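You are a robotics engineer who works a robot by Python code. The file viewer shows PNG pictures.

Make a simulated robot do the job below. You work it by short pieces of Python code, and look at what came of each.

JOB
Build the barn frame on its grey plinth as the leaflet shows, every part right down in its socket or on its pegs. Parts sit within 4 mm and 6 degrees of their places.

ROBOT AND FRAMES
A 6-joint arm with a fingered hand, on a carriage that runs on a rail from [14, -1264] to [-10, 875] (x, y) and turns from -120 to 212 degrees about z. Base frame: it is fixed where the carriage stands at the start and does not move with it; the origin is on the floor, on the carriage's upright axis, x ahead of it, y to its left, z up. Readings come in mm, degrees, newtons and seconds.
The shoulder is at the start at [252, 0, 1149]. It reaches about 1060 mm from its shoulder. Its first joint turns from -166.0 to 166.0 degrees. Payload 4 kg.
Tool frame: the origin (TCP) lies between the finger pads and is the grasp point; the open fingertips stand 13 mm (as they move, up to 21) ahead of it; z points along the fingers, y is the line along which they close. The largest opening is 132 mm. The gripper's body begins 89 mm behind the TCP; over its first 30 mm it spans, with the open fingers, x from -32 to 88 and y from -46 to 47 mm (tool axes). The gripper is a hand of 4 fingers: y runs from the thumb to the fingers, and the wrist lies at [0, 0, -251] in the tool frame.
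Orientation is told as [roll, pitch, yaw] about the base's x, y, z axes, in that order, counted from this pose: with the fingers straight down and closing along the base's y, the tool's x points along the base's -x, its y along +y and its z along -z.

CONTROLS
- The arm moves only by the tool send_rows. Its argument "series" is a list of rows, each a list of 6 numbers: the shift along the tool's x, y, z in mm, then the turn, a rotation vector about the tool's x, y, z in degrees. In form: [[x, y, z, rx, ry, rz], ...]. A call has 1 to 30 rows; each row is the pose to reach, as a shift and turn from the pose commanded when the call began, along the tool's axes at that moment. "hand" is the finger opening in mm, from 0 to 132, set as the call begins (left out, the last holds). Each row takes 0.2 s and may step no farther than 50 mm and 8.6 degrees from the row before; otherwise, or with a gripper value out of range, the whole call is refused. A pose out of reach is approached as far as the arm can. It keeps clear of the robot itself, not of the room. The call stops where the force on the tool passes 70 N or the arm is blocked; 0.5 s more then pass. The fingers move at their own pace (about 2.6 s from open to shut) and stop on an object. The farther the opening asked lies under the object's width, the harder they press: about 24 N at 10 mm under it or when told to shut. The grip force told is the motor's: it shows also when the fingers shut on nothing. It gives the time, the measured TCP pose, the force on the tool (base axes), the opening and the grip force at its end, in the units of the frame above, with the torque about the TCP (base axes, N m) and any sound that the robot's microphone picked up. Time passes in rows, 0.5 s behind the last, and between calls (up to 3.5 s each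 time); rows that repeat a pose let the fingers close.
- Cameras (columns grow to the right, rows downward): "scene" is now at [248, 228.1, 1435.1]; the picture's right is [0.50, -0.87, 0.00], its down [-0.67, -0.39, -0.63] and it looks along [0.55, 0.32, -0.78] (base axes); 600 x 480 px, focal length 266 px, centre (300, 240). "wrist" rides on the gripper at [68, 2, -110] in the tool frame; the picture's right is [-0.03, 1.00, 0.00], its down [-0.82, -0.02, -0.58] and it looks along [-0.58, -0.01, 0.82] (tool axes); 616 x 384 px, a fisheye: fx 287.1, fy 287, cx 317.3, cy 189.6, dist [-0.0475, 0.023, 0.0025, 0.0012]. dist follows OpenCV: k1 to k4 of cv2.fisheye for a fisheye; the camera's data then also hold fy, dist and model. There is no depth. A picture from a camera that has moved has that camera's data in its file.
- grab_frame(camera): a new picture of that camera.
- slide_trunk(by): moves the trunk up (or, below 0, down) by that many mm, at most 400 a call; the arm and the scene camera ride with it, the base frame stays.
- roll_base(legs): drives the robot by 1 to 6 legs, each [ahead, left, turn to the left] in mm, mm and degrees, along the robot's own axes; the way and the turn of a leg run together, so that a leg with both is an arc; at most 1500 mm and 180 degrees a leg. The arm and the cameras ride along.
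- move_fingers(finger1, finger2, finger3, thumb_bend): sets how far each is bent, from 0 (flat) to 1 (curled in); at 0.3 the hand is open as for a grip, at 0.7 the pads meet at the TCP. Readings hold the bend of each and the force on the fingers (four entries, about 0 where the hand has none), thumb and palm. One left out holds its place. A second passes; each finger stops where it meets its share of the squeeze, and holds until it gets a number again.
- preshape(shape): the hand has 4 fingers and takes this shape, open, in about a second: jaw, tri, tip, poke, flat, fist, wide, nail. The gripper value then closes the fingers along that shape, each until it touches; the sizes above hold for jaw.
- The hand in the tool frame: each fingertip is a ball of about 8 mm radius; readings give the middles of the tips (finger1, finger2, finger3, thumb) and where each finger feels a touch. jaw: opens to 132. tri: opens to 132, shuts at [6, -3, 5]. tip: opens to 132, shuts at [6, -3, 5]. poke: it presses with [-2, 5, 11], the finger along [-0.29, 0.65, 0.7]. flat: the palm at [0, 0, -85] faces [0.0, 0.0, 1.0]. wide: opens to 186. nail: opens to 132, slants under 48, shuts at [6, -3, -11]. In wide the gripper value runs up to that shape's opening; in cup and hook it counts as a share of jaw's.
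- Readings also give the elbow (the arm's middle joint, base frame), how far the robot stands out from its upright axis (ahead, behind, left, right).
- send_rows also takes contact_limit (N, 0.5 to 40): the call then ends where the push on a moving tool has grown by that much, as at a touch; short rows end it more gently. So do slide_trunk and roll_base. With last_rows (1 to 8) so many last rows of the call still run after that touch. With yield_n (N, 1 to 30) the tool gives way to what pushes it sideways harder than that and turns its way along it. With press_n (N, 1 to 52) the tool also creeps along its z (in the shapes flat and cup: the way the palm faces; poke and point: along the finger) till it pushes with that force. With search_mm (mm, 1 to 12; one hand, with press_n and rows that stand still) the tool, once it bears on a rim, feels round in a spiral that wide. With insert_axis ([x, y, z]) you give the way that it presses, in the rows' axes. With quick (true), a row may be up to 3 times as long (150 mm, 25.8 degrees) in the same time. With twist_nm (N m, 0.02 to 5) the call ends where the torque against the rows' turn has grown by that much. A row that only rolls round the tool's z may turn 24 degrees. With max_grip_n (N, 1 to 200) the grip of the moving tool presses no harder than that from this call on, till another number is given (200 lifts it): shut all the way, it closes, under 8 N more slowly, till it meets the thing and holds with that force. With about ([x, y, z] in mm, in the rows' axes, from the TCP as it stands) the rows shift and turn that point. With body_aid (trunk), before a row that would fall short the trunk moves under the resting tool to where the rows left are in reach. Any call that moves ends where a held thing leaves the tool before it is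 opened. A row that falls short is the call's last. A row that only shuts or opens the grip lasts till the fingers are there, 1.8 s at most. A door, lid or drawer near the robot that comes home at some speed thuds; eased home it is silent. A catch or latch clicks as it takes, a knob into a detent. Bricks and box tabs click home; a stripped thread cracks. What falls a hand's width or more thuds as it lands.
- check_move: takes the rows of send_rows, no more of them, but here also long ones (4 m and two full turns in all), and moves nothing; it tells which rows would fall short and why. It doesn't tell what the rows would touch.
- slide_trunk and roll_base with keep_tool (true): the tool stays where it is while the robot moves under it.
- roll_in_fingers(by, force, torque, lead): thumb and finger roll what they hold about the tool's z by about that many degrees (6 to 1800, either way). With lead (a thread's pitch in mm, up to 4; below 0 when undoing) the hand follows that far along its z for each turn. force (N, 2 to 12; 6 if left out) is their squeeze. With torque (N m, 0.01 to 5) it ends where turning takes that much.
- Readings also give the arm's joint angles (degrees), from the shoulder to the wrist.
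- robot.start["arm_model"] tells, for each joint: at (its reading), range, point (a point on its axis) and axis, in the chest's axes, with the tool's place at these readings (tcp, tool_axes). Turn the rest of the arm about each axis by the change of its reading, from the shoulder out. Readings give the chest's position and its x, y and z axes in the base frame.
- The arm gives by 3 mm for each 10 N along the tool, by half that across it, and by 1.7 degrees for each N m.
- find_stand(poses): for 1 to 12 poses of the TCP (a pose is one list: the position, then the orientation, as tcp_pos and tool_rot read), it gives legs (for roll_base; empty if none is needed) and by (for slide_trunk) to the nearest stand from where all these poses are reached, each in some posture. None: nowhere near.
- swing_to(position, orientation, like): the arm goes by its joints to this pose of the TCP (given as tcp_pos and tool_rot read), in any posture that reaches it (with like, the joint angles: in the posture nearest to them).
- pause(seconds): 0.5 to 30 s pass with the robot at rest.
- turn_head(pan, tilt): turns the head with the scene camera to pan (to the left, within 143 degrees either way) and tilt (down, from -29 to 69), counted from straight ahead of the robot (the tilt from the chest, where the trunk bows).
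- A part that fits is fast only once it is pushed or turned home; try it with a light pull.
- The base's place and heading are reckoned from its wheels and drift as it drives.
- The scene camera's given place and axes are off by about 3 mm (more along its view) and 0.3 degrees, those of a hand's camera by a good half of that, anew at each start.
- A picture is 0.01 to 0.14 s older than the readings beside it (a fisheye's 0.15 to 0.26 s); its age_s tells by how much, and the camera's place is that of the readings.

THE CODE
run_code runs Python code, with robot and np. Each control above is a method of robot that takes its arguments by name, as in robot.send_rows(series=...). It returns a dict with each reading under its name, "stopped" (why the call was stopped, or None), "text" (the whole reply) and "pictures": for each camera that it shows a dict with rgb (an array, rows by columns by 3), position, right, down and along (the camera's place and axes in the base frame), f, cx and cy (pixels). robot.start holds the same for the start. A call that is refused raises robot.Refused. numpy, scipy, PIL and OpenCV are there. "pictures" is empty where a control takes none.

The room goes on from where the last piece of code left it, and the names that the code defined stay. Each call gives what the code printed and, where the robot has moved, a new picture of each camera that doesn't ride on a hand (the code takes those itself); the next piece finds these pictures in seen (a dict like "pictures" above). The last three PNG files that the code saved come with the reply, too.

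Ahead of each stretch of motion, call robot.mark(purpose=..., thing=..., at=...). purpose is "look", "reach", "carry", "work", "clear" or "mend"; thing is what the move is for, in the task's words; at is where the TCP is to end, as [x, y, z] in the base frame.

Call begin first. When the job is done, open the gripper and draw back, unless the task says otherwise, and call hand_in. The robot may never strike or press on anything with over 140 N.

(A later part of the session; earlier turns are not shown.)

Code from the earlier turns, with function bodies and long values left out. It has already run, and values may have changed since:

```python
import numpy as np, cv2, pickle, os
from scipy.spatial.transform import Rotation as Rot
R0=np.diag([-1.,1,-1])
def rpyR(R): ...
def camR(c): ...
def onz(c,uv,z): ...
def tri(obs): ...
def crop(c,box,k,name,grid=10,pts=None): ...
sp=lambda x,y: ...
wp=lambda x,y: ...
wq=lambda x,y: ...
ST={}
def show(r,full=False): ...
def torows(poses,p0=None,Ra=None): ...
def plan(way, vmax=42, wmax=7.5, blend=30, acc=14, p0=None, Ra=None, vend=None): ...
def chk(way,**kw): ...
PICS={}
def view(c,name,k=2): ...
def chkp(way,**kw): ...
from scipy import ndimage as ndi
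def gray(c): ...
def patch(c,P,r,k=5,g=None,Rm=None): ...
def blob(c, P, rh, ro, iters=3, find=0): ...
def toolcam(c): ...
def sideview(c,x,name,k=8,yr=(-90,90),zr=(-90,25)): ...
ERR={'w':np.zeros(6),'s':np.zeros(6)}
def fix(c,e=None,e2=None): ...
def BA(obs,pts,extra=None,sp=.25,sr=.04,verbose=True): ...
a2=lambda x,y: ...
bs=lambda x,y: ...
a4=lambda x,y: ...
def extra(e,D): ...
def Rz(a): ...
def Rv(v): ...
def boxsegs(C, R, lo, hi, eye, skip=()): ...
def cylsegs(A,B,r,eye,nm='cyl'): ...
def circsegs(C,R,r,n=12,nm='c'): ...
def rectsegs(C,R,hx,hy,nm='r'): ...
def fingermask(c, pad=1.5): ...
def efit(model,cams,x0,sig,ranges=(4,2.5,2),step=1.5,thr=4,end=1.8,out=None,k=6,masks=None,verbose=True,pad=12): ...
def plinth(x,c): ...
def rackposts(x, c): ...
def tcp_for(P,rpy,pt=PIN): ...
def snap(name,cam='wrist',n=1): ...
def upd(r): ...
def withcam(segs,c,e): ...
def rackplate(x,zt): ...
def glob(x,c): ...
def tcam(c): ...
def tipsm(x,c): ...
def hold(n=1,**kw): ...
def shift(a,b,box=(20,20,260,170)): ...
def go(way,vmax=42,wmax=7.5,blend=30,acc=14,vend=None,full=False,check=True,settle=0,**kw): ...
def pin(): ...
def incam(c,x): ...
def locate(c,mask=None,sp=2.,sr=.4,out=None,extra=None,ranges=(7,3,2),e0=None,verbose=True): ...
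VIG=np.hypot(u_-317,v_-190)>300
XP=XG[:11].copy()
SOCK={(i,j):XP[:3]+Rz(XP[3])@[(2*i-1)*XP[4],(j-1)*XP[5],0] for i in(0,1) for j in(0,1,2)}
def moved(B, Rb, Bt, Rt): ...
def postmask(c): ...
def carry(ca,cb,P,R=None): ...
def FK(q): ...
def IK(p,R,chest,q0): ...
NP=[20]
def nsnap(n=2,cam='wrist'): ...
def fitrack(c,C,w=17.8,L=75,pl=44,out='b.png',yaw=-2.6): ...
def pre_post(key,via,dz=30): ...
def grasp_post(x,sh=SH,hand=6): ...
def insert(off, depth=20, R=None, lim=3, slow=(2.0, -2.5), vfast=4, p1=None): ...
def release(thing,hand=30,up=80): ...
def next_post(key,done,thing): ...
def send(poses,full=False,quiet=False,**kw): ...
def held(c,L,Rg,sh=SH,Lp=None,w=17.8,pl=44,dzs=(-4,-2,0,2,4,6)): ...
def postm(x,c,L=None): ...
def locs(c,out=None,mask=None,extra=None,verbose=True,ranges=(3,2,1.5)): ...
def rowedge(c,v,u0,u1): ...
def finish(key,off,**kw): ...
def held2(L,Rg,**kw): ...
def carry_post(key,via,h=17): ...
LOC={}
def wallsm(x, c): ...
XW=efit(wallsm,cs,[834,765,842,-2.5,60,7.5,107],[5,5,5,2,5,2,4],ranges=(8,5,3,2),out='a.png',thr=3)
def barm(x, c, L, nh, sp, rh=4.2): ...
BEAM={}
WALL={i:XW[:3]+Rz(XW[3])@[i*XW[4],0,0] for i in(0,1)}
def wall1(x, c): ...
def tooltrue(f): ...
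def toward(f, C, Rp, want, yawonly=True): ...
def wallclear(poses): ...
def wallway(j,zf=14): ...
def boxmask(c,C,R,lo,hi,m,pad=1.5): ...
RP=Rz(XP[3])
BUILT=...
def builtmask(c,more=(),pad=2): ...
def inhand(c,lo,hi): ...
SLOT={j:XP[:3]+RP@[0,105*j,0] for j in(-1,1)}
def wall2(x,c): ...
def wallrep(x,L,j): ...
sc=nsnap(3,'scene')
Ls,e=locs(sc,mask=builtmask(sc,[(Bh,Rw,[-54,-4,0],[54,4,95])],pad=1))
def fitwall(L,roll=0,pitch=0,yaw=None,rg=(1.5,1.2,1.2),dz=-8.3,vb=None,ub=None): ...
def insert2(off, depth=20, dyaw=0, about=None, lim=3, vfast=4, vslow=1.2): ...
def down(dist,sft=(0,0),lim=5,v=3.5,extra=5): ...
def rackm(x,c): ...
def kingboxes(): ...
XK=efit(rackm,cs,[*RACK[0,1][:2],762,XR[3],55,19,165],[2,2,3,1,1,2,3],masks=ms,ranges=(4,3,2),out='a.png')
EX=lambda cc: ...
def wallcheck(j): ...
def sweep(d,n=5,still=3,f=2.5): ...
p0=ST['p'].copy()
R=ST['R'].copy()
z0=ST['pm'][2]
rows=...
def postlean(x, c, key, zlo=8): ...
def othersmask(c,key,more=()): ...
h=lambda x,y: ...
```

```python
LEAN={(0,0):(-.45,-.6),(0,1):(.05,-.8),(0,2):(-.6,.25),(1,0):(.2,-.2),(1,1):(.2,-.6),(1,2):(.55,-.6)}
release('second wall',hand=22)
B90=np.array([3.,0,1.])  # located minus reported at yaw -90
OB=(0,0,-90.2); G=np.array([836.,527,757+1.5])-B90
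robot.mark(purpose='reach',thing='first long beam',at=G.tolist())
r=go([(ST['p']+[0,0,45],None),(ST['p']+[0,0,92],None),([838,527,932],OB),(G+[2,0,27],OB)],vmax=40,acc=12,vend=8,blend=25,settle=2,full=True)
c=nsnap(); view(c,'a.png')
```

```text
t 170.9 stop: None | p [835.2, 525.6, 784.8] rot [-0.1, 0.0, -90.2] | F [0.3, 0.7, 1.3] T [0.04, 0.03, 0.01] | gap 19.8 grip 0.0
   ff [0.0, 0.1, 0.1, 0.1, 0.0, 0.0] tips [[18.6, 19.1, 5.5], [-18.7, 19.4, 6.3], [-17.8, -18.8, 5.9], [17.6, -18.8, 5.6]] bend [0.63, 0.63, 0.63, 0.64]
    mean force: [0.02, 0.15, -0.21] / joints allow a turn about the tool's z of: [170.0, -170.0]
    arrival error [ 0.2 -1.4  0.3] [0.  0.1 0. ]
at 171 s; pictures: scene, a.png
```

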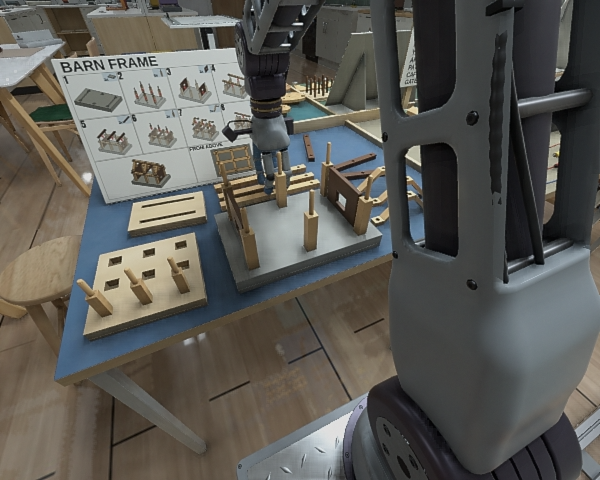

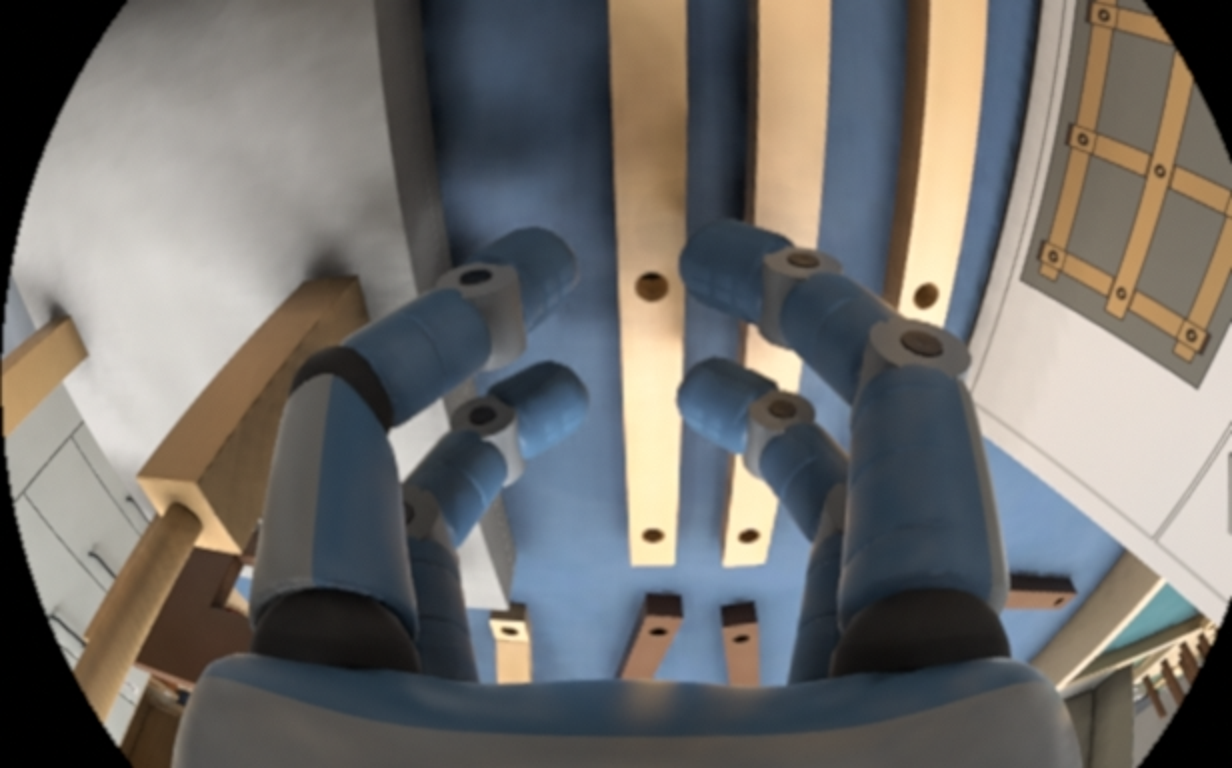

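```python
def bar(x,c,sp=105,holes=(-1,0,1)):
    # x: top centre, rotvec, width, thickness, length, end-hole r, mid-hole r ; bar along local x
    C=np.array(x[:3]);R=Rv(x[3:6])
    o=boxsegs(C,R,[-x[8]/2,-x[6]/2,-x[7]],[x[8]/2,x[6]/2,0],c['position'],skip=c.get('skip',('z-',)))
    for i in holes: o+=circsegs(C+R@[i*sp,0,0],R,x[9] if i else x[10],n=16,nm='c%d_'%i)
    return o
f=fix(c); tp,tR=tooltrue(f); print(tp,rpyR(tR),ST['p'])
XB=[]
for i in(0,1,2):
    b=BEAM[i]; x=efit(bar,[f],[b[0]-3,b[1],756,0,0,b[3]-180,18.2,12,250,4.2,4.2],[3,3,2,.1,.1,2,.4,.1,.3,.3,.3],ranges=(6,3,2),out='abc'[i]+'.png',k=3); XB.append(x); print('in tool',tR.T@(x[:3]-tp))
```

```text
[834.86 527.6  783.63] [  0.06   0.05 -89.97] [835.16 525.9  784.74]
fit [839.75 527.44 756.14   0.    -0.   -90.18  18.19  12.   249.98   4.09   4.48] +- [0.01 0.18 0.3  0.09 0.09 0.01 0.04 0.1  0.25 0.09 0.05] n 399 med 0.10 inl 1.00
in tool [-0.19  4.86 27.5 ]
fit [876.4  524.45 755.89  -0.04  -0.03 -89.39  18.16  12.   250.     4.07   4.2 ] +- [0.32 1.41 1.1  0.09 0.09 0.02 0.14 0.1  0.27 0.09 0.3 ] n 277 med 0.08 inl 0.99
in tool [-3.21 41.5  27.79]
fit [923.31 525.56 756.54  -0.01  -0.   -88.43  18.17  12.   250.     4.2    4.35] +- [0.93 0.77 1.52 0.1  0.1  0.07 0.2  0.1  0.3  0.3  0.08] n 184 med 0.04 inl 1.00
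in tool [-2.11 88.42 27.19]
at 171 s; pictures: a.png, b.png, c.png
```

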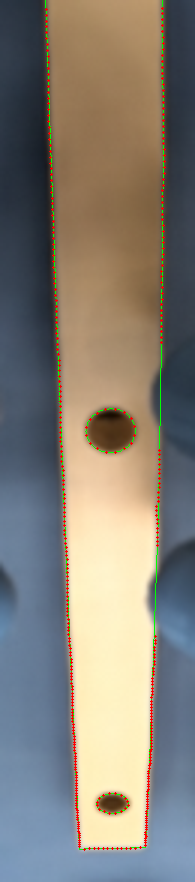

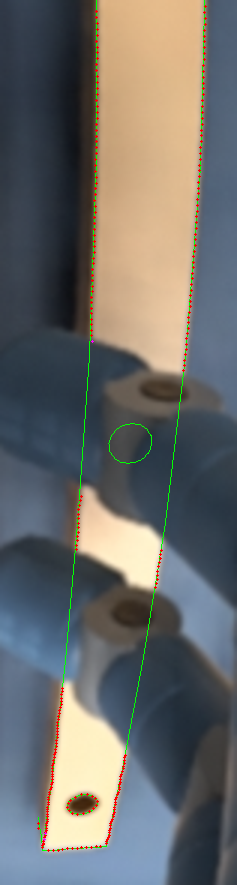

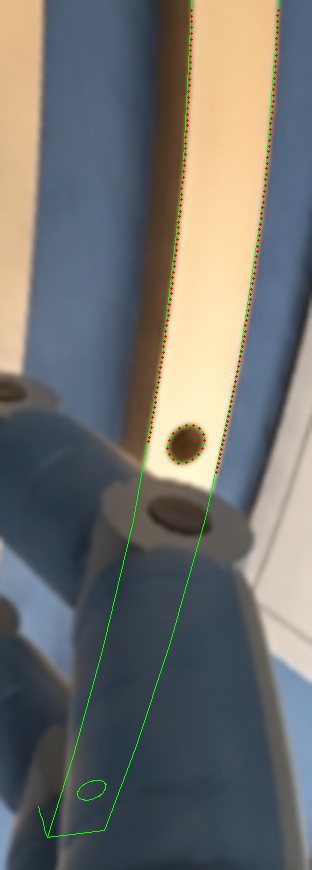

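```python
p0=ST['p'].copy(); R=Rz(-.2)@ST['R']; z0=ST['pm'][2]
rows=[(p0+d,R) for d in([2,0,-4],[4,0,-9.5],[4,0,-14],[4,0,-17],[3.5,0,-18.7],[1.5,0,-20],[-.7,0,-21.8],[-2.5,0,-23.6],[-2.8,0,-25.2])]
r=send(rows,contact_limit=4,full=True); print(z0-ST['pm'][2])
c=nsnap(1); view(c,'a.png')
```

```text
t 173.1 stop: None | p [831.5, 526.2, 759.7] rot [-0.1, 0.0, -90.2] | F [1.1, 0.1, 0.7] T [0.0, 0.0, 0.0] | gap 19.8 grip 0.1
   ff [0.1, 0.0, 0.1, 0.0, 0.0, 0.1] tips [[18.6, 19.1, 5.5], [-18.7, 19.4, 6.3], [-17.8, -18.8, 5.9], [17.6, -18.8, 5.6]] bend [0.63, 0.63, 0.63, 0.64]
    joints allow a turn about the tool's z of: [170.0, -170.0]
25.09999999999991
at 173 s; pictures: scene, a.png
```

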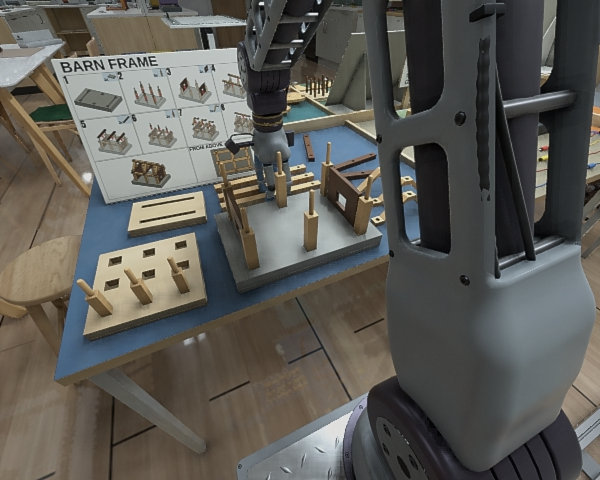

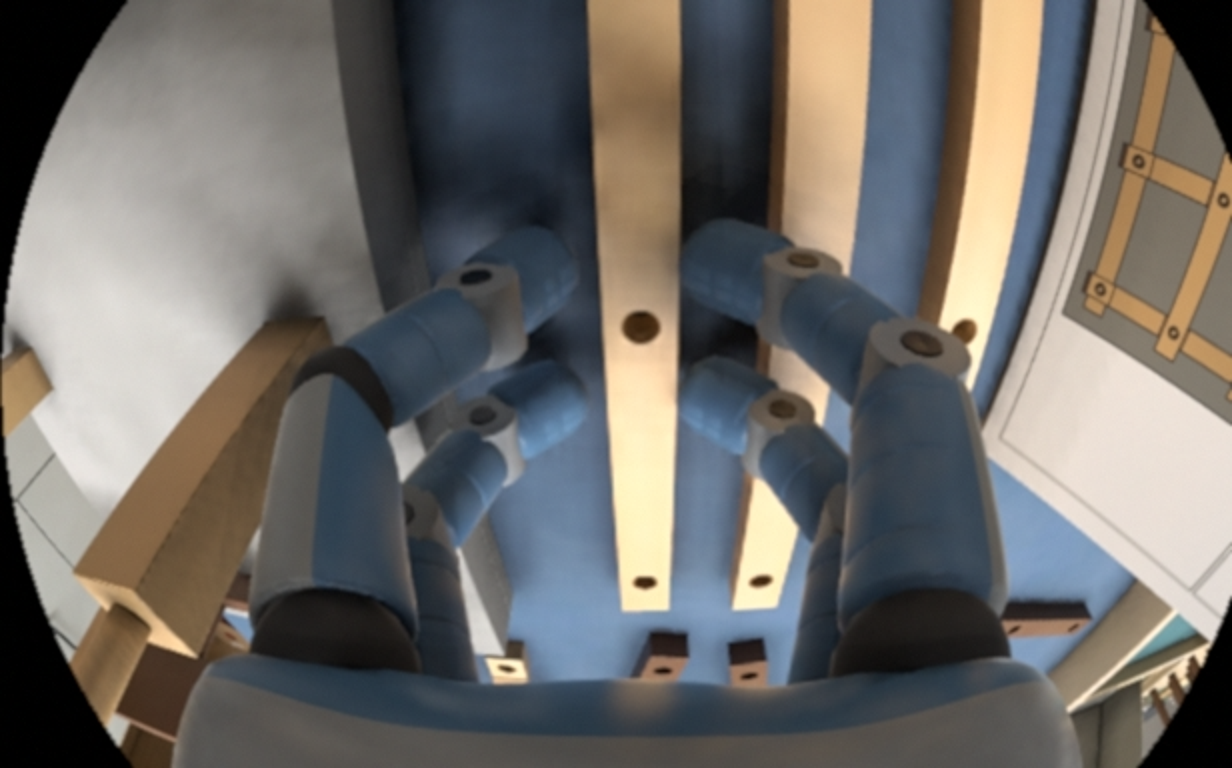

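```python
def barintool(c,x0t,sp=105,dims=(18.15,12,250,4.2,4.45),sig=(2,2,2,.5,1,2),out='b.png',ranges=(5,3,2),holes=(-1,0,1),cam=None,k=3):
    f=fix(c) if cam is None else cam; tp,tR=tooltrue(f); e=rpyR(tR)
    x=efit(lambda x,c:bar(x,c,sp,holes),[f],np.r_[tp+tR@x0t,0,0,e[2],dims],np.r_[sig,.08,.1,.2,.3,.15],ranges=ranges,out=out,k=k)
    print('bar in tool',tR.T@(x[:3]-tp),'rot vs tool',Rot.from_matrix(Rv(x[3:6])@(tR@R0).T).as_rotvec(degrees=True)); return x
x=barintool(c,[0,2,2.3])
```

```text
fit [834.15 527.75 756.    -0.07   0.14 -90.28  18.14  12.   250.03   4.02   4.47] +- [0.01 0.21 0.32 0.38 0.4  0.01 0.05 0.1  0.18 0.09 0.05] n 445 med 0.10 inl 1.00
bar in tool [0.39 1.63 4.42] rot vs tool [ 0.06  0.19 -0.28]
at 173 s; pictures: b.png
```

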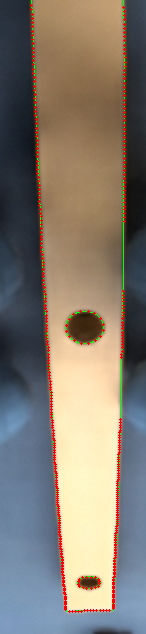

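```python
p0=ST['p'].copy(); R=ST['R'].copy(); z0=ST['pm'][2]
r=send([(p0+[.3*min(i,2),0,-.8*i],R) for i in range(1,7)],contact_limit=1.5,full=True); print(z0-ST['pm'][2])
c=nsnap(1); x=barintool(c,[0,1,2.3])
```

```text
t 175.3 stop: stopped in row 6: the force on the tool changed by as much as was asked; the commanded pose now lies on the row's line, as far along as the tool got | p [834.4, 528.0, 752.9] rot [-0.1, 0.0, -90.2] | F [-0.4, 0.7, -0.1] T [0.01, -0.02, -0.02] | gap 19.8 grip 0.0
   ff [0.0, 0.3, 0.0, 0.1, 0.1, 0.1] tips [[18.6, 19.1, 5.5], [-18.7, 19.4, 6.3], [-17.8, -18.8, 5.9], [17.6, -18.8, 5.6]] bend [0.63, 0.63, 0.63, 0.64]
    joints allow a turn about the tool's z of: [170.0, -170.0] / stopped in row 6: the force on the tool changed by as much as was asked; the commanded pose now lies on the row's line, as far along as the tool got
6.800000000000068
fit [833.87 527.22 755.61  -0.17  -0.47 -90.3   18.27  12.   250.16   4.03   4.49] +- [0.01 0.2  0.3  0.38 0.39 0.01 0.05 0.1  0.19 0.09 0.05] n 452 med 0.10 inl 1.00
bar in tool [-0.94  0.22 -1.95] rot vs tool [-0.27 -0.06 -0.22]
at 175 s; pictures: scene, b.png
```

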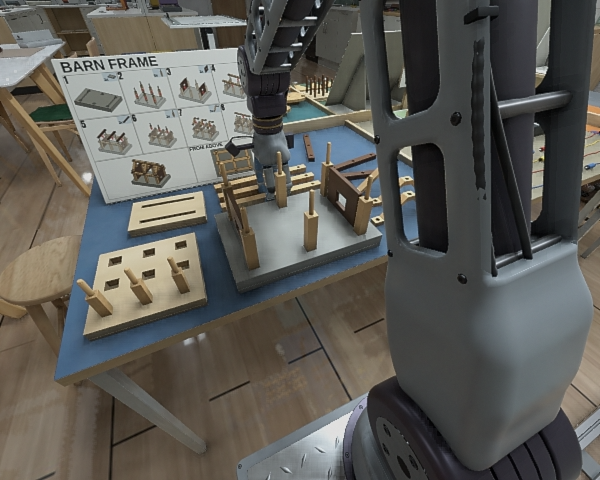

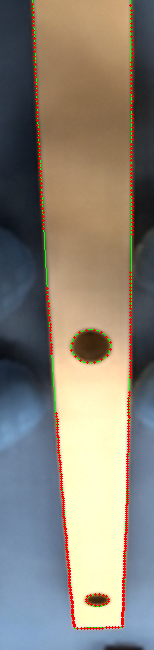

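```python
r=send([(ST['p']+[0,0,1],ST['R'].copy())],hand=6,full=True)
assert r['grip_force']>10
zg=ST['pm'][2]
PEG={k:SOCK[k]+[*LEAN[k],119] for k in SOCK}
def beamway(i,h=9):
    p=ST['p']; zt=PEG[i,1][2]+h+12-1-.5; OB=(0,0,-90+XP[3]+.2); T=np.r_[PEG[i,1][:2]-[2.3,0],zt]
    return [(p+[0,0,40],None),(np.r_[p[:2],zt+12],None),(T+[0,0,10],OB),(T,OB)]
way=beamway(0)
robot.mark(purpose='carry',thing='first long beam',at=(way[-1][0]-[0,0,53]).tolist())
r=go(way,vmax=36,acc=8,vend=6,blend=22,settle=2,full=True)
c=nsnap(); view(c,'a.png')
```

```text
t 176.0 stop: None | p [832.1, 526.9, 756.5] rot [-0.1, 0.0, -90.2] | F [0.4, -0.7, -0.5] T [0.05, 0.04, -0.02] | gap 10.4 grip 13.9
   ff [4.0, 3.8, 3.7, 0.1, 4.1, 0.0] tips [[17.7, 14.2, 6.8], [-19.0, 14.8, 5.8], [-17.4, -15.8, 6.1], [18.7, -14.9, 6.3]] bend [0.65, 0.65, 0.66, 0.67]
    touch: [[17.8, 8.7, 6.1], [-17.6, 9.3, 5.4], [-18.2, -8.6, 5.7], [17.5, -8.9, 6.0]] / joints allow a turn about the tool's z of: [170.0, -170.0]
t 179.7 stop: None | p [612.7, 533.8, 913.9] rot [-0.1, 0.0, -90.2] | F [0.2, 0.0, -0.3] T [-0.03, 0.01, -0.02] | gap 13.1 grip 16.8
   ff [15.2, 14.9, 14.5, 0.0, 15.9, 0.1] tips [[17.4, 14.6, 4.6], [-18.2, 14.3, 4.9], [-17.5, -14.5, 4.8], [17.8, -13.6, 5.1]] bend [0.66, 0.67, 0.66, 0.66]
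    mean force: [-0.31, 0.19, -0.25] / touch: [[18.2, 9.5, 4.6], [-17.4, 9.4, 4.7], [-17.5, -9.2, 5.4], [18.1, -9.3, 5.2]] / joints allow a turn about the tool's z of: [170.0, -170.0]
    arrival error [-1.51 -1.37  0.15] [0.   0.1  0.07]
at 180 s; pictures: scene, a.png
```

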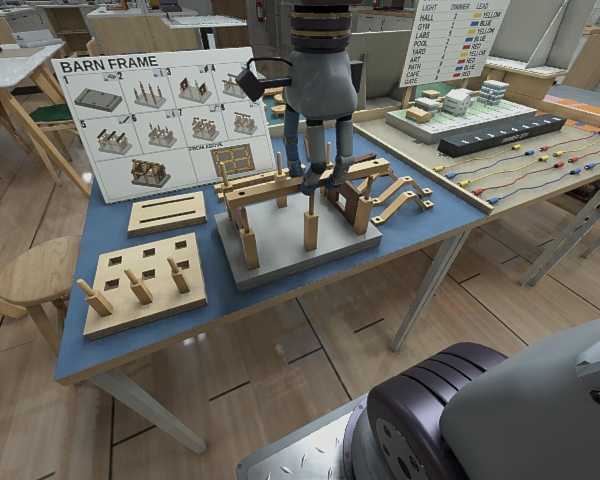

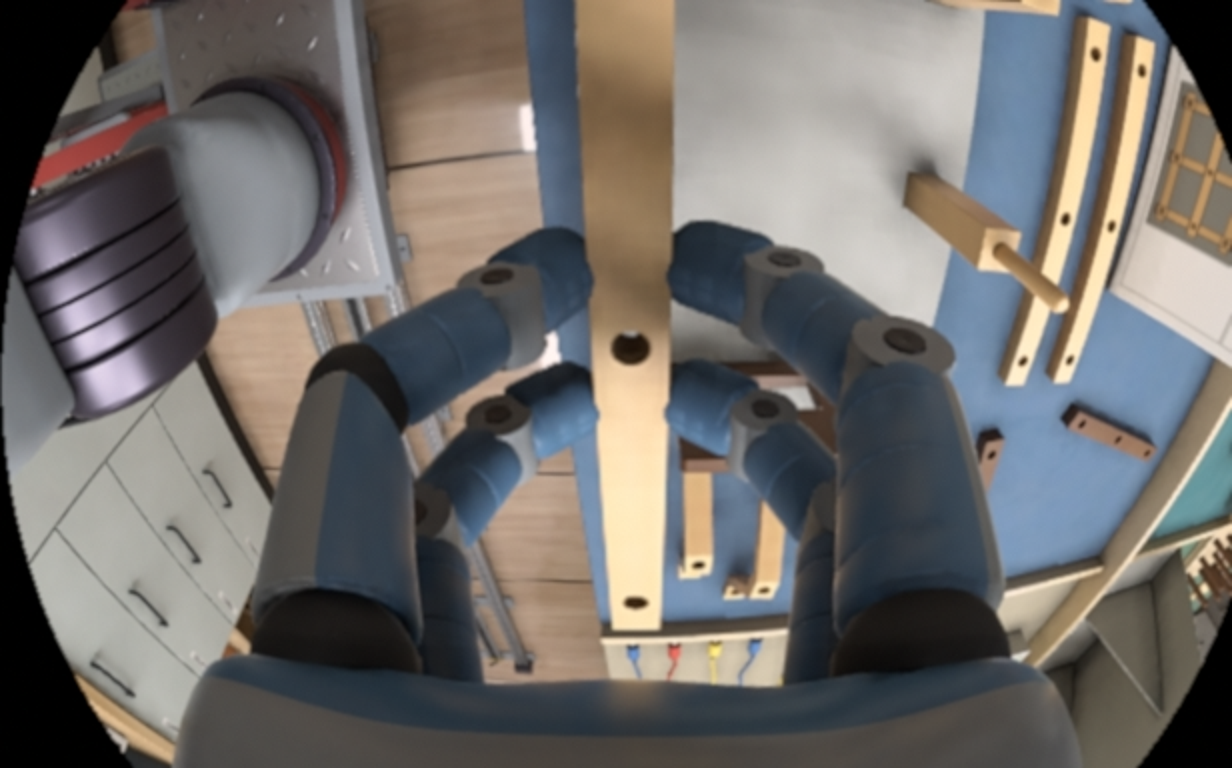

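```python
def pm(n):
    c=PICS[n]; return (postmask(c) if n in('w8','w22','w25','w29','w32','w35') else fingermask(c))|VIG
def builtmaskL(L,more=(),pad=2):
    m=np.zeros(L['rgb'].shape[:2],np.uint8)
    for b in list(BUILT)+list(more): boxmask(L,*b,m,pad)
    return m>0
LM={}
for i in(1,2):
    b=BEAM[i]; ns=['w2','w11','w8','w38','w46']
    ms=[pm(n)|(builtmaskL(LOC[n],[(WALL[k],Rz(XW[3]),[-4,-54,-80],[4,54,0]) for k in((0,1) if n=='w38' else (1,))]) if n in('w38','w46') else False) for n in ns]
    LM['B%d'%i]=efit(bar,[LOC[n] for n in ns],[b[0],b[1],757,0,0,b[3]-180,18.3,12,250,4.2,4.2],[3,3,2,.02,.02,2,.4,.1,.3,.3,.3],ranges=(4,3,2),masks=ms)
for i,(x,y,a,ns) in enumerate([(828,279,-102,['w8','w11']),(897,266,-81,['w8','w11','w25']),(1047,335,-19,['w40'])]):
    LM['T%d'%i]=efit(lambda x,c:bar(x,c,70),[LOC[n] for n in ns],[x,y,757,0,0,a,18.2,12,166,4.2,4.2],[5,5,1 if i<2 else .2,.02,.02,3,.4,.1,4,.5,.5],ranges=(9,6,4,2.5,2),masks=[pm(n) for n in ns],out='abc'[i]+'.png',k=4)
```

```text
fit [877.7  524.17 756.27  -0.03  -0.03 -89.47  18.87  12.   250.76   3.64   3.68] +- [0.03 0.07 0.04 0.02 0.02 0.02 0.04 0.1  0.18 0.07 0.09] n 1058 med 0.14 inl 0.95
fit [925.3  524.52 755.84  -0.01  -0.01 -88.42  19.1   12.   250.79   3.52   3.66] +- [0.04 0.08 0.06 0.02 0.02 0.02 0.06 0.1  0.19 0.08 0.14] n 775 med 0.17 inl 0.90
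fit [ 827.73  276.18  757.99    0.      0.   -101.84   18.33   12.    169.07    3.66    3.67] +- [0.15 0.14 0.2  0.02 0.02 0.04 0.06 0.1  0.23 0.06 0.08] n 490 med 0.09 inl 0.99
fit [896.18 262.84 756.86  -0.    -0.01 -80.95  18.22  12.   170.15   3.61   3.62] +- [0.21 0.19 0.21 0.02 0.02 0.04 0.08 0.1  0.3  0.08 0.14] n 435 med 0.12 inl 0.94
fit [1042.42  332.18  756.97   -0.      0.    -19.57   17.6    12.    170.92    3.87    4.13] +- [0.4  0.13 0.2  0.02 0.02 0.09 0.16 0.1  0.9  0.16 0.21] n 114 med 0.10 inl 0.98
at 180 s; pictures: a.png, b.png, c.png
```

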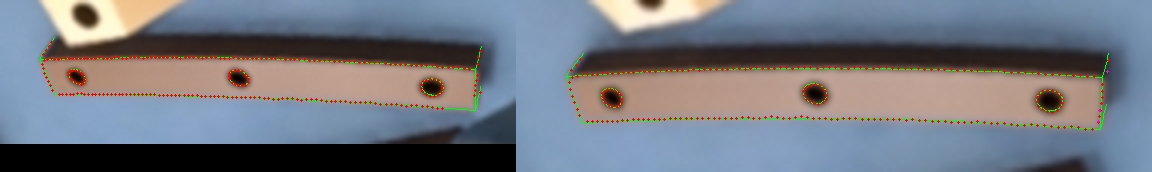

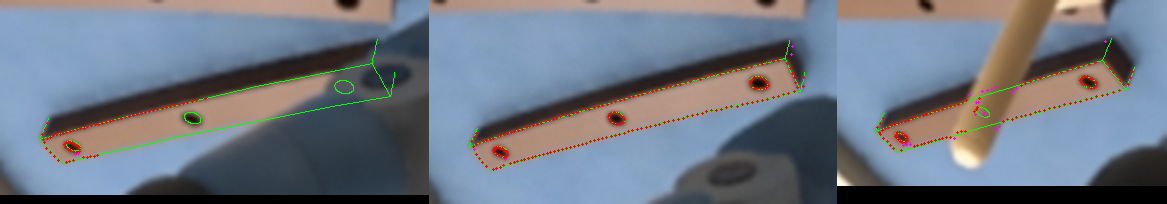

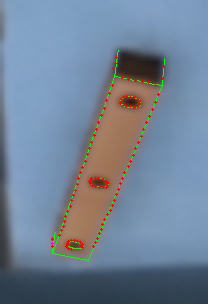

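```python
def rafter(x,c,sh=None,bottom=False):
    # x: centre at the level of the feet's tops, rotvec ; sh: half length, foot knee, apex half, rise, width, hole r, thickness
    sh=x[6:] if sh is None else sh; C=np.array(x[:3]);R=Rv(x[3:6]); W,a,b,H,w,rh=sh[:6]; P=lambda u,v,z:C+R@[u,v,z]; e=R.T@(c['position']-C)
    prof=[(-W,0),(-a,0),(-b,H),(b,H),(a,0),(W,0)]; o=[]; vis=[]
    for i,((u0,z0),(u1,z1)) in enumerate(zip(prof[:-1],prof[1:])):
        n=np.array([-(z1-z0),u1-u0]); vis.append(n@[e[0]-u0,e[2]-z0]>.12*np.linalg.norm(n)*np.linalg.norm(e))
    def hidden(u,z):
        for ub in(-b,b):
            if (e[0]-ub)*(u-ub)<0 and z<H-1 and z+(e[2]-z)*(ub-u)/(e[0]-u)<H+1: return True
        return False
    for i,((u0,z0),(u1,z1)) in enumerate(zip(prof[:-1],prof[1:])):
        if vis[i] and not hidden((u0+u1)/2,(z0+z1)/2):
            for s in(-1,1): o.append((P(u0,s*w/2,z0),P(u1,s*w/2,z1),'e%d_%d'%(i,s)))
    for i,(u,z) in enumerate(prof):
        if not hidden(u,z): o.append((P(u,-w/2,z),P(u,w/2,z),'x%d'%i))
    for i,(u,z) in enumerate(((-70,0),(0,H),(70,0))):
        if not hidden(u,z): o+=circsegs(P(u,0,z),R,rh,n=16,nm='c%d_'%i)
    return o
h=lambda x,y:(x/2-.5,y/2-.5)
for nm,o in {'R0 left':[('w22',h(466,129)),('w40',h(463,127))],'R0 apex':[('w22',h(292,216)),('w40',h(270,182)),('w29',h(143,245))],'R0 right':[('w22',h(225,179)),('w40',h(215,181))],
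 'R1 left':[('w22',h(423,233)),('w40',h(404,261)),('w25',h(153,57))],'R1 apex':[('w22',h(278,300)),('w40',h(238,302)),('w8',h(149,66))],'R1 right':[('w22',h(215,243)),('w40',h(191,262)),('w8',h(106,47))],
 'R2 left':[('w8',h(426,92)),('w11',h(441,43)),('w25',h(228,142))],'R2 apex':[('w8',h(245,176)),('w11',h(278,107)),('w25',h(95,222))],'R2 right':[('w8',h(184,141)),('w11',h(215,88)),('w40',h(247,357))]}.items():
    print(nm,tri([(LOC[n],uv) for n,uv in o]))
crop(PICS['w40'],(80,40,260,200),7,'a.png'); crop(sc,(340,150,440,235),12,'b.png')
```

```text
R0 left (array([649.64, 358.76, 756.  ]), [0.08542953872699995, 0.08777237016011298])
R0 apex (array([650.42, 287.72, 799.29]), [0.5127334962589501, 0.2924448042784615, 0.49863928057620094])
R0 right (array([651.08, 218.08, 754.47]), [0.014070519672412976, 0.013968573535671564])
R1 left (array([709.34, 320.19, 754.9 ]), [0.21747560630735016, 0.2700254792416167, 0.21096728316225297])
R1 apex (array([701.24, 250.36, 799.6 ]), [0.1584688662324986, 0.668483198867449, 0.5954751098854174])
R1 right (array([692.12, 182.48, 755.77]), [0.37216464219693884, 0.26352394237012466, 0.6770349895713481])
R2 left (array([766.93, 338.72, 754.48]), [0.5767579974695474, 0.38457437757609386, 0.1814669160594021])
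R2 apex (array([762.66, 268.29, 799.18]), [0.7147843375785936, 0.39224875880175064, 0.24429007327845556])
R2 right (array([758.62, 196.49, 752.72]), [0.9094445974278431, 0.4472060366617606, 0.5796684566709761])
at 180 s; pictures: a.png, b.png
```

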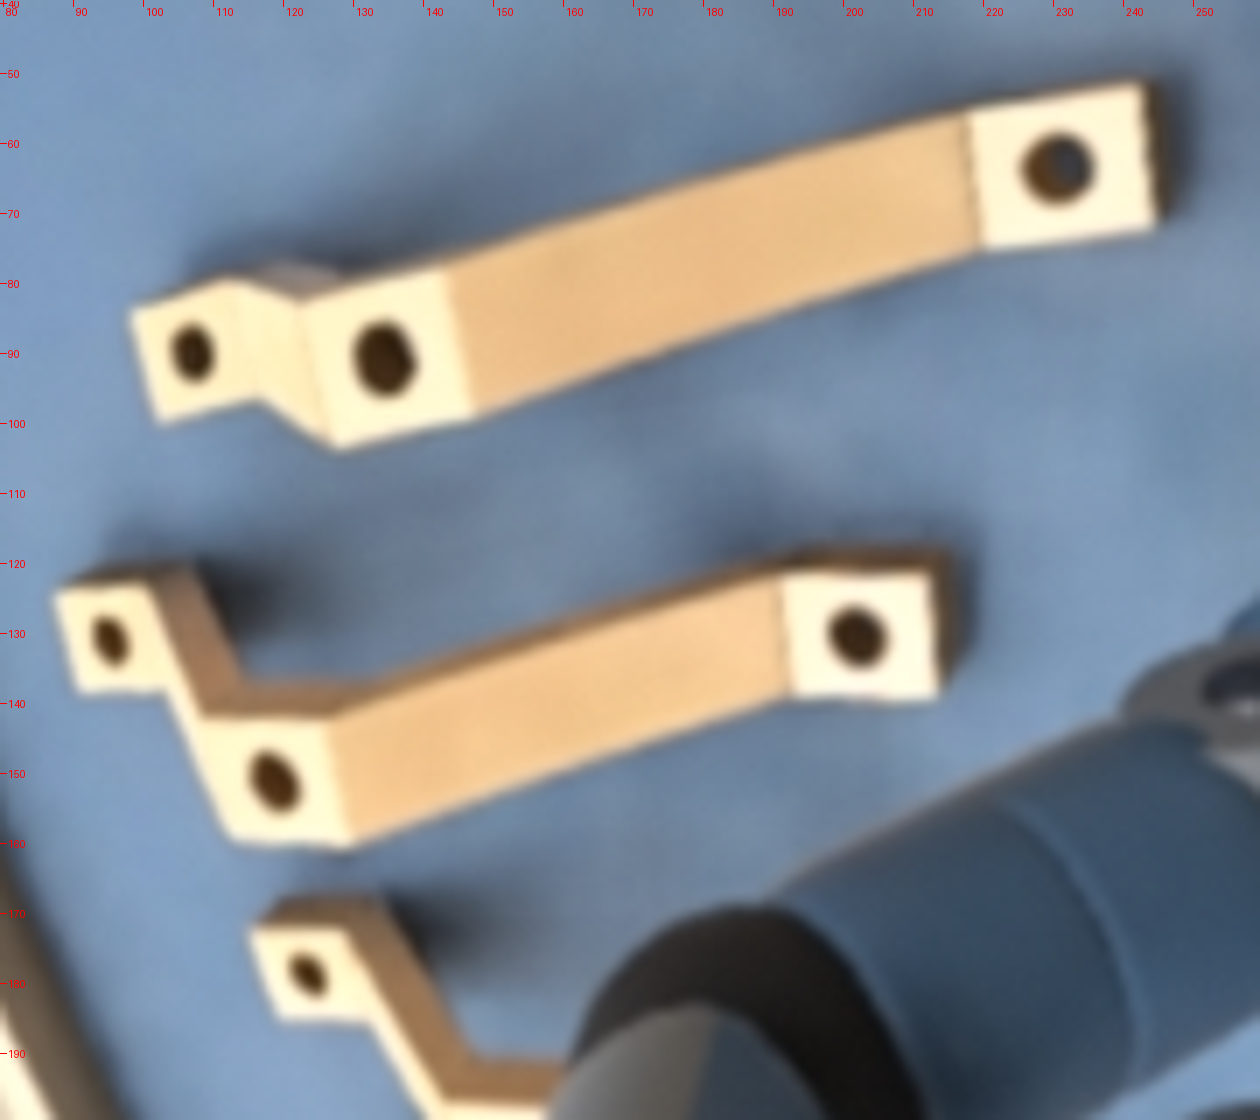

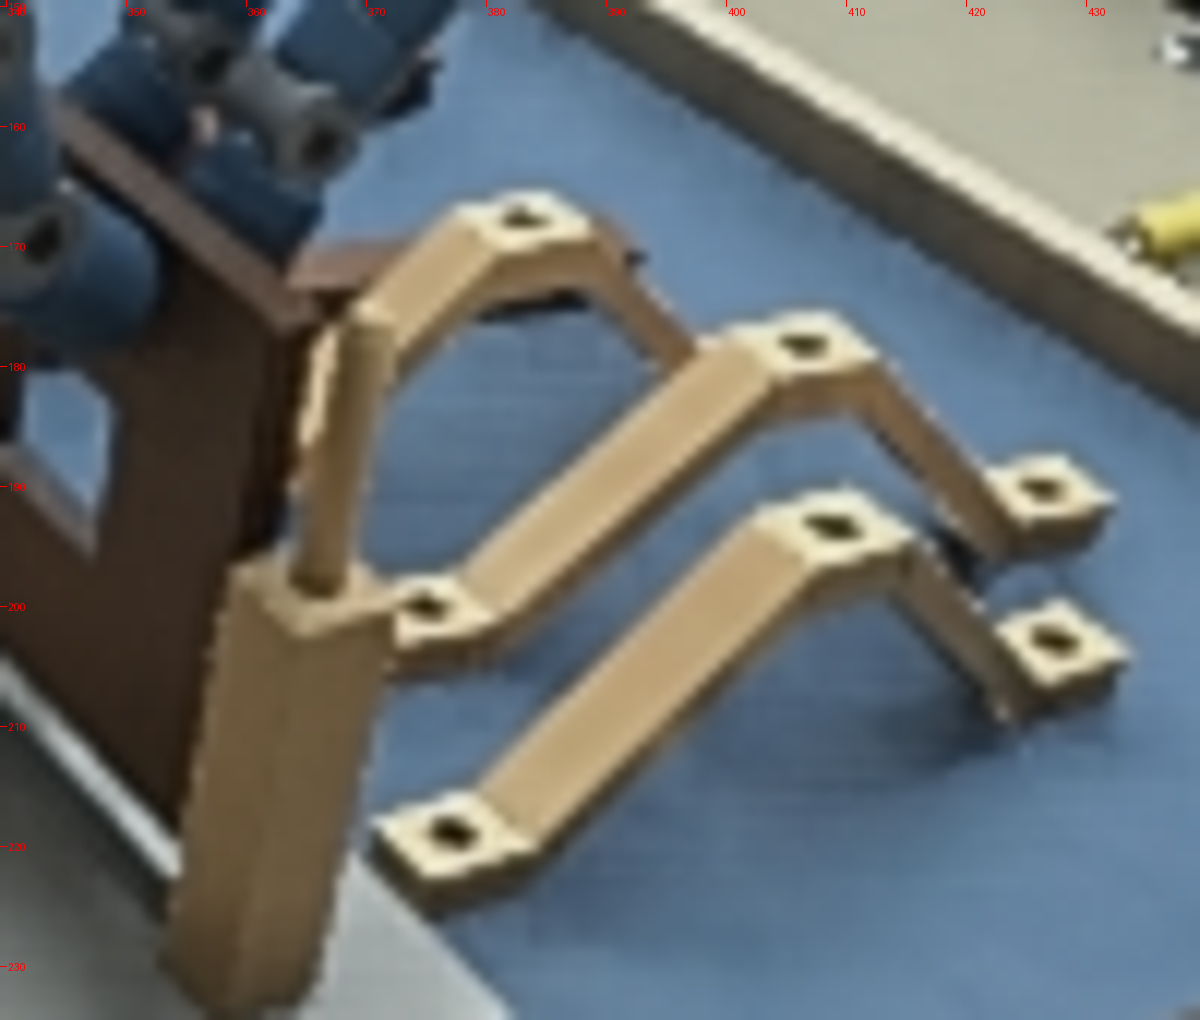

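```python
RS=np.array([81,59,11,44.5,18.3,4.2])
for i,(x,y,a,ns) in enumerate([(650.4,288,-89.4,['w22','w40']),(701,251,-97.1,['w22','w40']),(762.7,268,-93.4,['w8','w11','w25'])]):
    LM['R%d'%i]=efit(rafter,[LOC[n] for n in ns],np.r_[x,y,755,0,0,a,RS],[3,3,2,.02,.02,2,2,2,2,2,.5,.5],ranges=(4,2.5,2),masks=[pm(n) for n in ns],out='a.png' if i==0 else None,k=4)
def landmarks(cc):
    o=[]
    if cc['position'][1]>560: o+=rackm(XK,cc)
    for k,x in LM.items():
        s=rafter(x,cc) if k[0]=='R' else bar(x,cc,105 if k[0]=='B' else 70)
        o+=[(a,b,(n[0] if n[0]=='c' else 'l')+k+n) for a,b,n in s]
    return o
def postsegs(cc,keys,zlo=8):
    return [(a,b,(n[0] if n[0]=='c' else 'p')+str(k)+n) for k in keys for a,b,n in postlean([*LEAN[k],XP[3]],cc,k,zlo)]
ch=PICS['w%d'%NP[0]]; print(NP)
m=builtmask(ch,[inhand(ch,[-125,-9,-2],[125,9,12])])
Lh=locate(ch,m,extra=landmarks,out='c.png')
xb=barintool(ch,[-.9,0,0],cam=Lh)
def holerep(x,pegs,sp,th=12):
    C=x[:3];R=Rv(x[3:6]); H=[C+R@[s*sp,0,-th] for s in(-1,0,1)]; out=[]
    for P in pegs:
        d=min((h-P for h in H),key=lambda d:np.linalg.norm(d[:2])); out.append(d)
    print('hole - peg',np.array(out).round(2).tolist()); return np.array(out)
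holerep(xb,[PEG[0,j] for j in range(3)],105)
print('post check',efit(lambda x,c:postlean(x,c,(1,1)),[Lh],[0,0,XP[3]],[2,2,1.5],ranges=(4,3,2),thr=3))
```

```text
fit [650.61 288.84 755.67   0.01   0.   -89.71  80.71  59.01  10.86  45.13  17.95   4.24] +- [0.03 0.06 0.09 0.02 0.02 0.03 0.07 0.08 0.08 0.09 0.04 0.04] n 555 med 0.10 inl 0.95
fit [700.87 251.7  755.78   0.02   0.01 -96.92  80.79  59.18  11.29  45.1   18.06   4.06] +- [0.06 0.09 0.11 0.02 0.02 0.04 0.1  0.11 0.09 0.08 0.05 0.05] n 463 med 0.12 inl 0.96
fit [762.93 268.85 754.61  -0.01  -0.01 -93.44  81.37  59.39  11.16  45.57  18.03   4.23] +- [0.06 0.1  0.14 0.02 0.02 0.03 0.08 0.08 0.08 0.08 0.04 0.04] n 720 med 0.12 inl 0.97
[57]
fit [ 3.24 -1.89 -0.37 -0.4  -0.12  0.22] +- [0.14 0.32 0.15 0.04 0.02 0.02] n 901 med 0.21 inl 0.96
   camera correction (base axes) [ 3.28  1.66 -0.79] [-0.4  -0.02 -0.25]
fit [614.51 535.24 915.44  -0.39  -1.3  -91.12  18.22  12.   250.05   4.01   4.47] +- [0.02 0.23 0.32 0.38 0.4  0.01 0.05 0.1  0.18 0.09 0.05] n 409 med 0.14 inl 0.98
bar in tool [-1.37 -0.76 -2.22] rot vs tool [-0.57 -0.47 -0.79]
hole - peg [[-2.57, -0.3, 11.15], [-1.88, -0.16, 9.2], [-0.03, -1.26, 7.24]]
fit [-0.48  1.93 -2.32] +- [0.1  0.07 0.41] n 156 med 0.39 inl 0.86
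post check [-0.48  1.93 -2.32]
at 180 s; pictures: a.png, c.png, b.png
```

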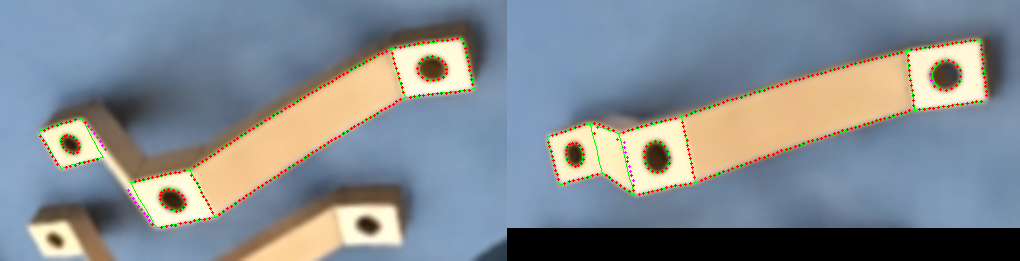

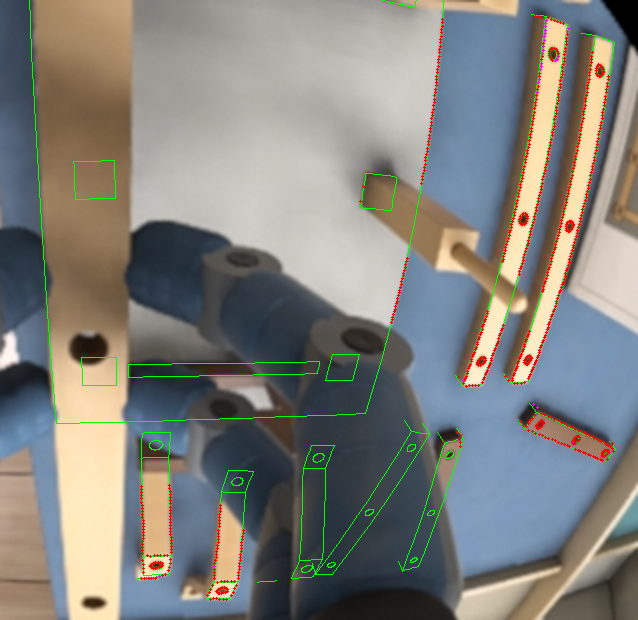

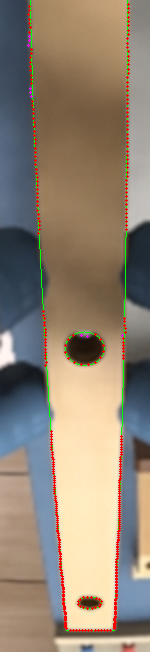

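```python
def plinthmask(L,more=()): return builtmaskL(L,more,1.5)
def locate2(c,occ=(),keys=(),lm=None,out='c.png',sp=3.,sr=.25,ranges=(7,3,2),segs=None,e0=None,step=1.5):
    # plinth, posts and chosen landmarks; hidden points are left out one by one
    w=c.get('model')=='fisheye'; c0=fix(c); fm=(fingermask(c)|VIG) if w else np.zeros((480,600),bool)
    boxes=list(BUILT)+list(occ)
    def allsegs(cc): return plinth(XP,cc)+postsegs(cc,keys)+(lm(cc) if lm else [])
    e=np.zeros(6) if e0 is None else np.array(e0,float)
    for it,rg in enumerate((ranges[:1],ranges[1:])):
        cc=fix(c0,e); pieces=vispieces(allsegs(cc),cc,boxes)
        e=efit(lambda x,k:withcam(pieces,k,x),[c0],np.zeros(6),[sp]*3+[sr]*3,masks=[fm],out=out if it else None,ranges=rg,verbose=bool(it),start=e,end=.7,step=step)
    c1=fix(c0,e); c1['e']=e; print('   correction',c1['position']-c0['position'],Rot.from_matrix(camR(c1).T@camR(c0)).as_rotvec(degrees=True)); return c1
def hiddenpts(P,eye,boxes,pad=1.5):
    hid=np.zeros(len(P),bool)
    for C,R,lo,hi in boxes:
        lo=np.array(lo,float);hi=np.array(hi,float); a=(eye-C)@R; b=(P-C)@R
        on=np.all((b>lo-pad-1.2)&(b<hi+pad+1.2),axis=1)
        for pd,sel in((pad,~on),(-1.2,on)):
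            d=b-a+1e-9; t0=(lo-pd-a)/d;t1=(hi+pd-a)/d; tn=np.minimum(t0,t1).max(1);tf=np.maximum(t0,t1).min(1)
            hid|=sel&(tn<tf)&(tn<1)&(tf>0)
    return hid
def vispieces(segs,cc,boxes,trim=1.2):
    out=[]
    for A,B,n in segs:
        L=np.linalg.norm(B-A)
        if n[0]=='c':
            if not hiddenpts(np.array([(A+B)/2]),cc['position'],boxes)[0]: out.append((A,B,n))
            continue
        if L<2*trim+1: continue
        t=np.linspace(trim/L,1-trim/L,max(3,int(L))); P=A+np.outer(t,B-A); v=~hiddenpts(P,cc['position'],boxes); lab,k=ndi.label(v)
        for i in range(1,k+1):
            q=P[lab==i]
            if len(q)>2: out.append((q[0],q[-1],n+'#%d'%i))
    return out
def wallsegs(cc): return [(a,b,'W%d'%j+n) for j in(-1,1) for a,b,n in boxsegs(SLOT[j],RP,[-53.8,-3.9,3],[53.8,3.9,75],cc['position'],skip=('z-',)) if n[0]=='y']
Lh=locate2(ch,[inhand(ch,[-125,-9,-2],[125,9,12])],keys=[(1,1),(1,0),(1,2)],lm=lambda cc:[s for s in landmarks(cc) if s[2][1]=='B'])
xb=barintool(ch,[-.9,0,0],cam=Lh,sig=(2,2,2,.3,.3,2),out=None); holerep(xb,[PEG[0,j] for j in range(3)],105)
sc=nsnap(3,'scene'); hb=inhand(ch,[-30,-62,-250],[30,62,14])
Ls=locate2(sc,[inhand(ch,[-125,-9,-2],[125,9,12]),hb],keys=[(0,0),(0,1),(0,2),(1,2),(1,0)],out='a.png',sp=4,sr=.4,ranges=(2.5,2,1.5),e0=ERR['s2'],step=1); ERR['s2']=Ls['e']
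def fitheld(x0,cams,occs,model,sig,out='b.png',ranges=(3,2,1.5)):
    keep=[]
    for cc,oc in zip(cams,occs):
        m=np.zeros(cc['rgb'].shape[:2],np.uint8)
        for b in oc: boxmask(cc,*b,m,1)
        keep.append((m>0)|((fingermask(cc)|VIG) if cc.get('model') else False))
    return efit(model,cams,x0,sig,masks=keep,out=out,ranges=ranges,step=1,thr=3)
Ls['skip']=()
xj=fitheld(xb,[Lh,Ls],[[],[inhand(ch,[-28,-25,-250],[28,25,14])]],bar,[2,2,2,1,1,1,.1,.3,.2,.3,.15]); holerep(xj,[PEG[0,j] for j in range(3)],105)
xs=fitheld(xj,[Ls],[[inhand(ch,[-28,-25,-250],[28,25,14])]],bar,[2,2,2,1,1,1,.1,.3,.2,.3,.15],out=None); holerep(xs,[PEG[0,j] for j in range(3)],105)
```

```text
fit [ 2.6   1.87 -1.06 -0.1  -0.11 -0.18] +- [0.1  0.13 0.16 0.02 0.02 0.02] n 818 med 0.24 inl 0.95
   correction [ 2.57 -0.98  1.95] [-0.09  0.19  0.08]
fit [613.82 533.33 918.03  -0.52  -0.55 -90.79  18.19  12.   250.07   4.01   4.46] +- [0.01 0.22 0.31 0.22 0.22 0.01 0.05 0.1  0.18 0.09 0.05] n 408 med 0.14 inl 0.97
bar in tool [-1.23 -0.75 -2.45] rot vs tool [-0.49 -0.12 -0.79]
hole - peg [[-2.76, -2.15, 13.03], [-2.69, -1.99, 11.78], [-1.46, -3.07, 10.53]]
fit [ 1.58 -2.92  2.24  0.05 -0.23  0.08] +- [0.33 0.56 0.19 0.07 0.04 0.03] n 634 med 0.12 inl 0.97
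   correction [ 2.65 -2.94  0.59] [ 0.18 -0.14  0.11]
fit [613.81 533.16 917.85  -0.24  -0.23 -90.8   18.24  13.6  250.64   3.86   4.47] +- [0.01 0.07 0.04 0.21 0.21 0.01 0.02 0.08 0.15 0.1  0.05] n 981 med 0.19 inl 0.92
hole - peg [[-2.8, -2.24, 12.15], [-2.7, -2.07, 11.6], [-1.46, -3.16, 11.06]]
fit [615.44 533.48 916.7   -0.06  -0.51 -91.08  18.22  13.7  250.53   3.85   4.47] +- [0.84 0.21 0.54 0.27 0.35 0.32 0.1  0.1  0.18 0.12 0.15] n 383 med 0.15 inl 0.92
hole - peg [[-1.63, -1.93, 11.1], [-1.01, -1.77, 10.45], [0.76, -2.86, 9.8]]
at 180 s; pictures: c.png, a.png, b.png
```

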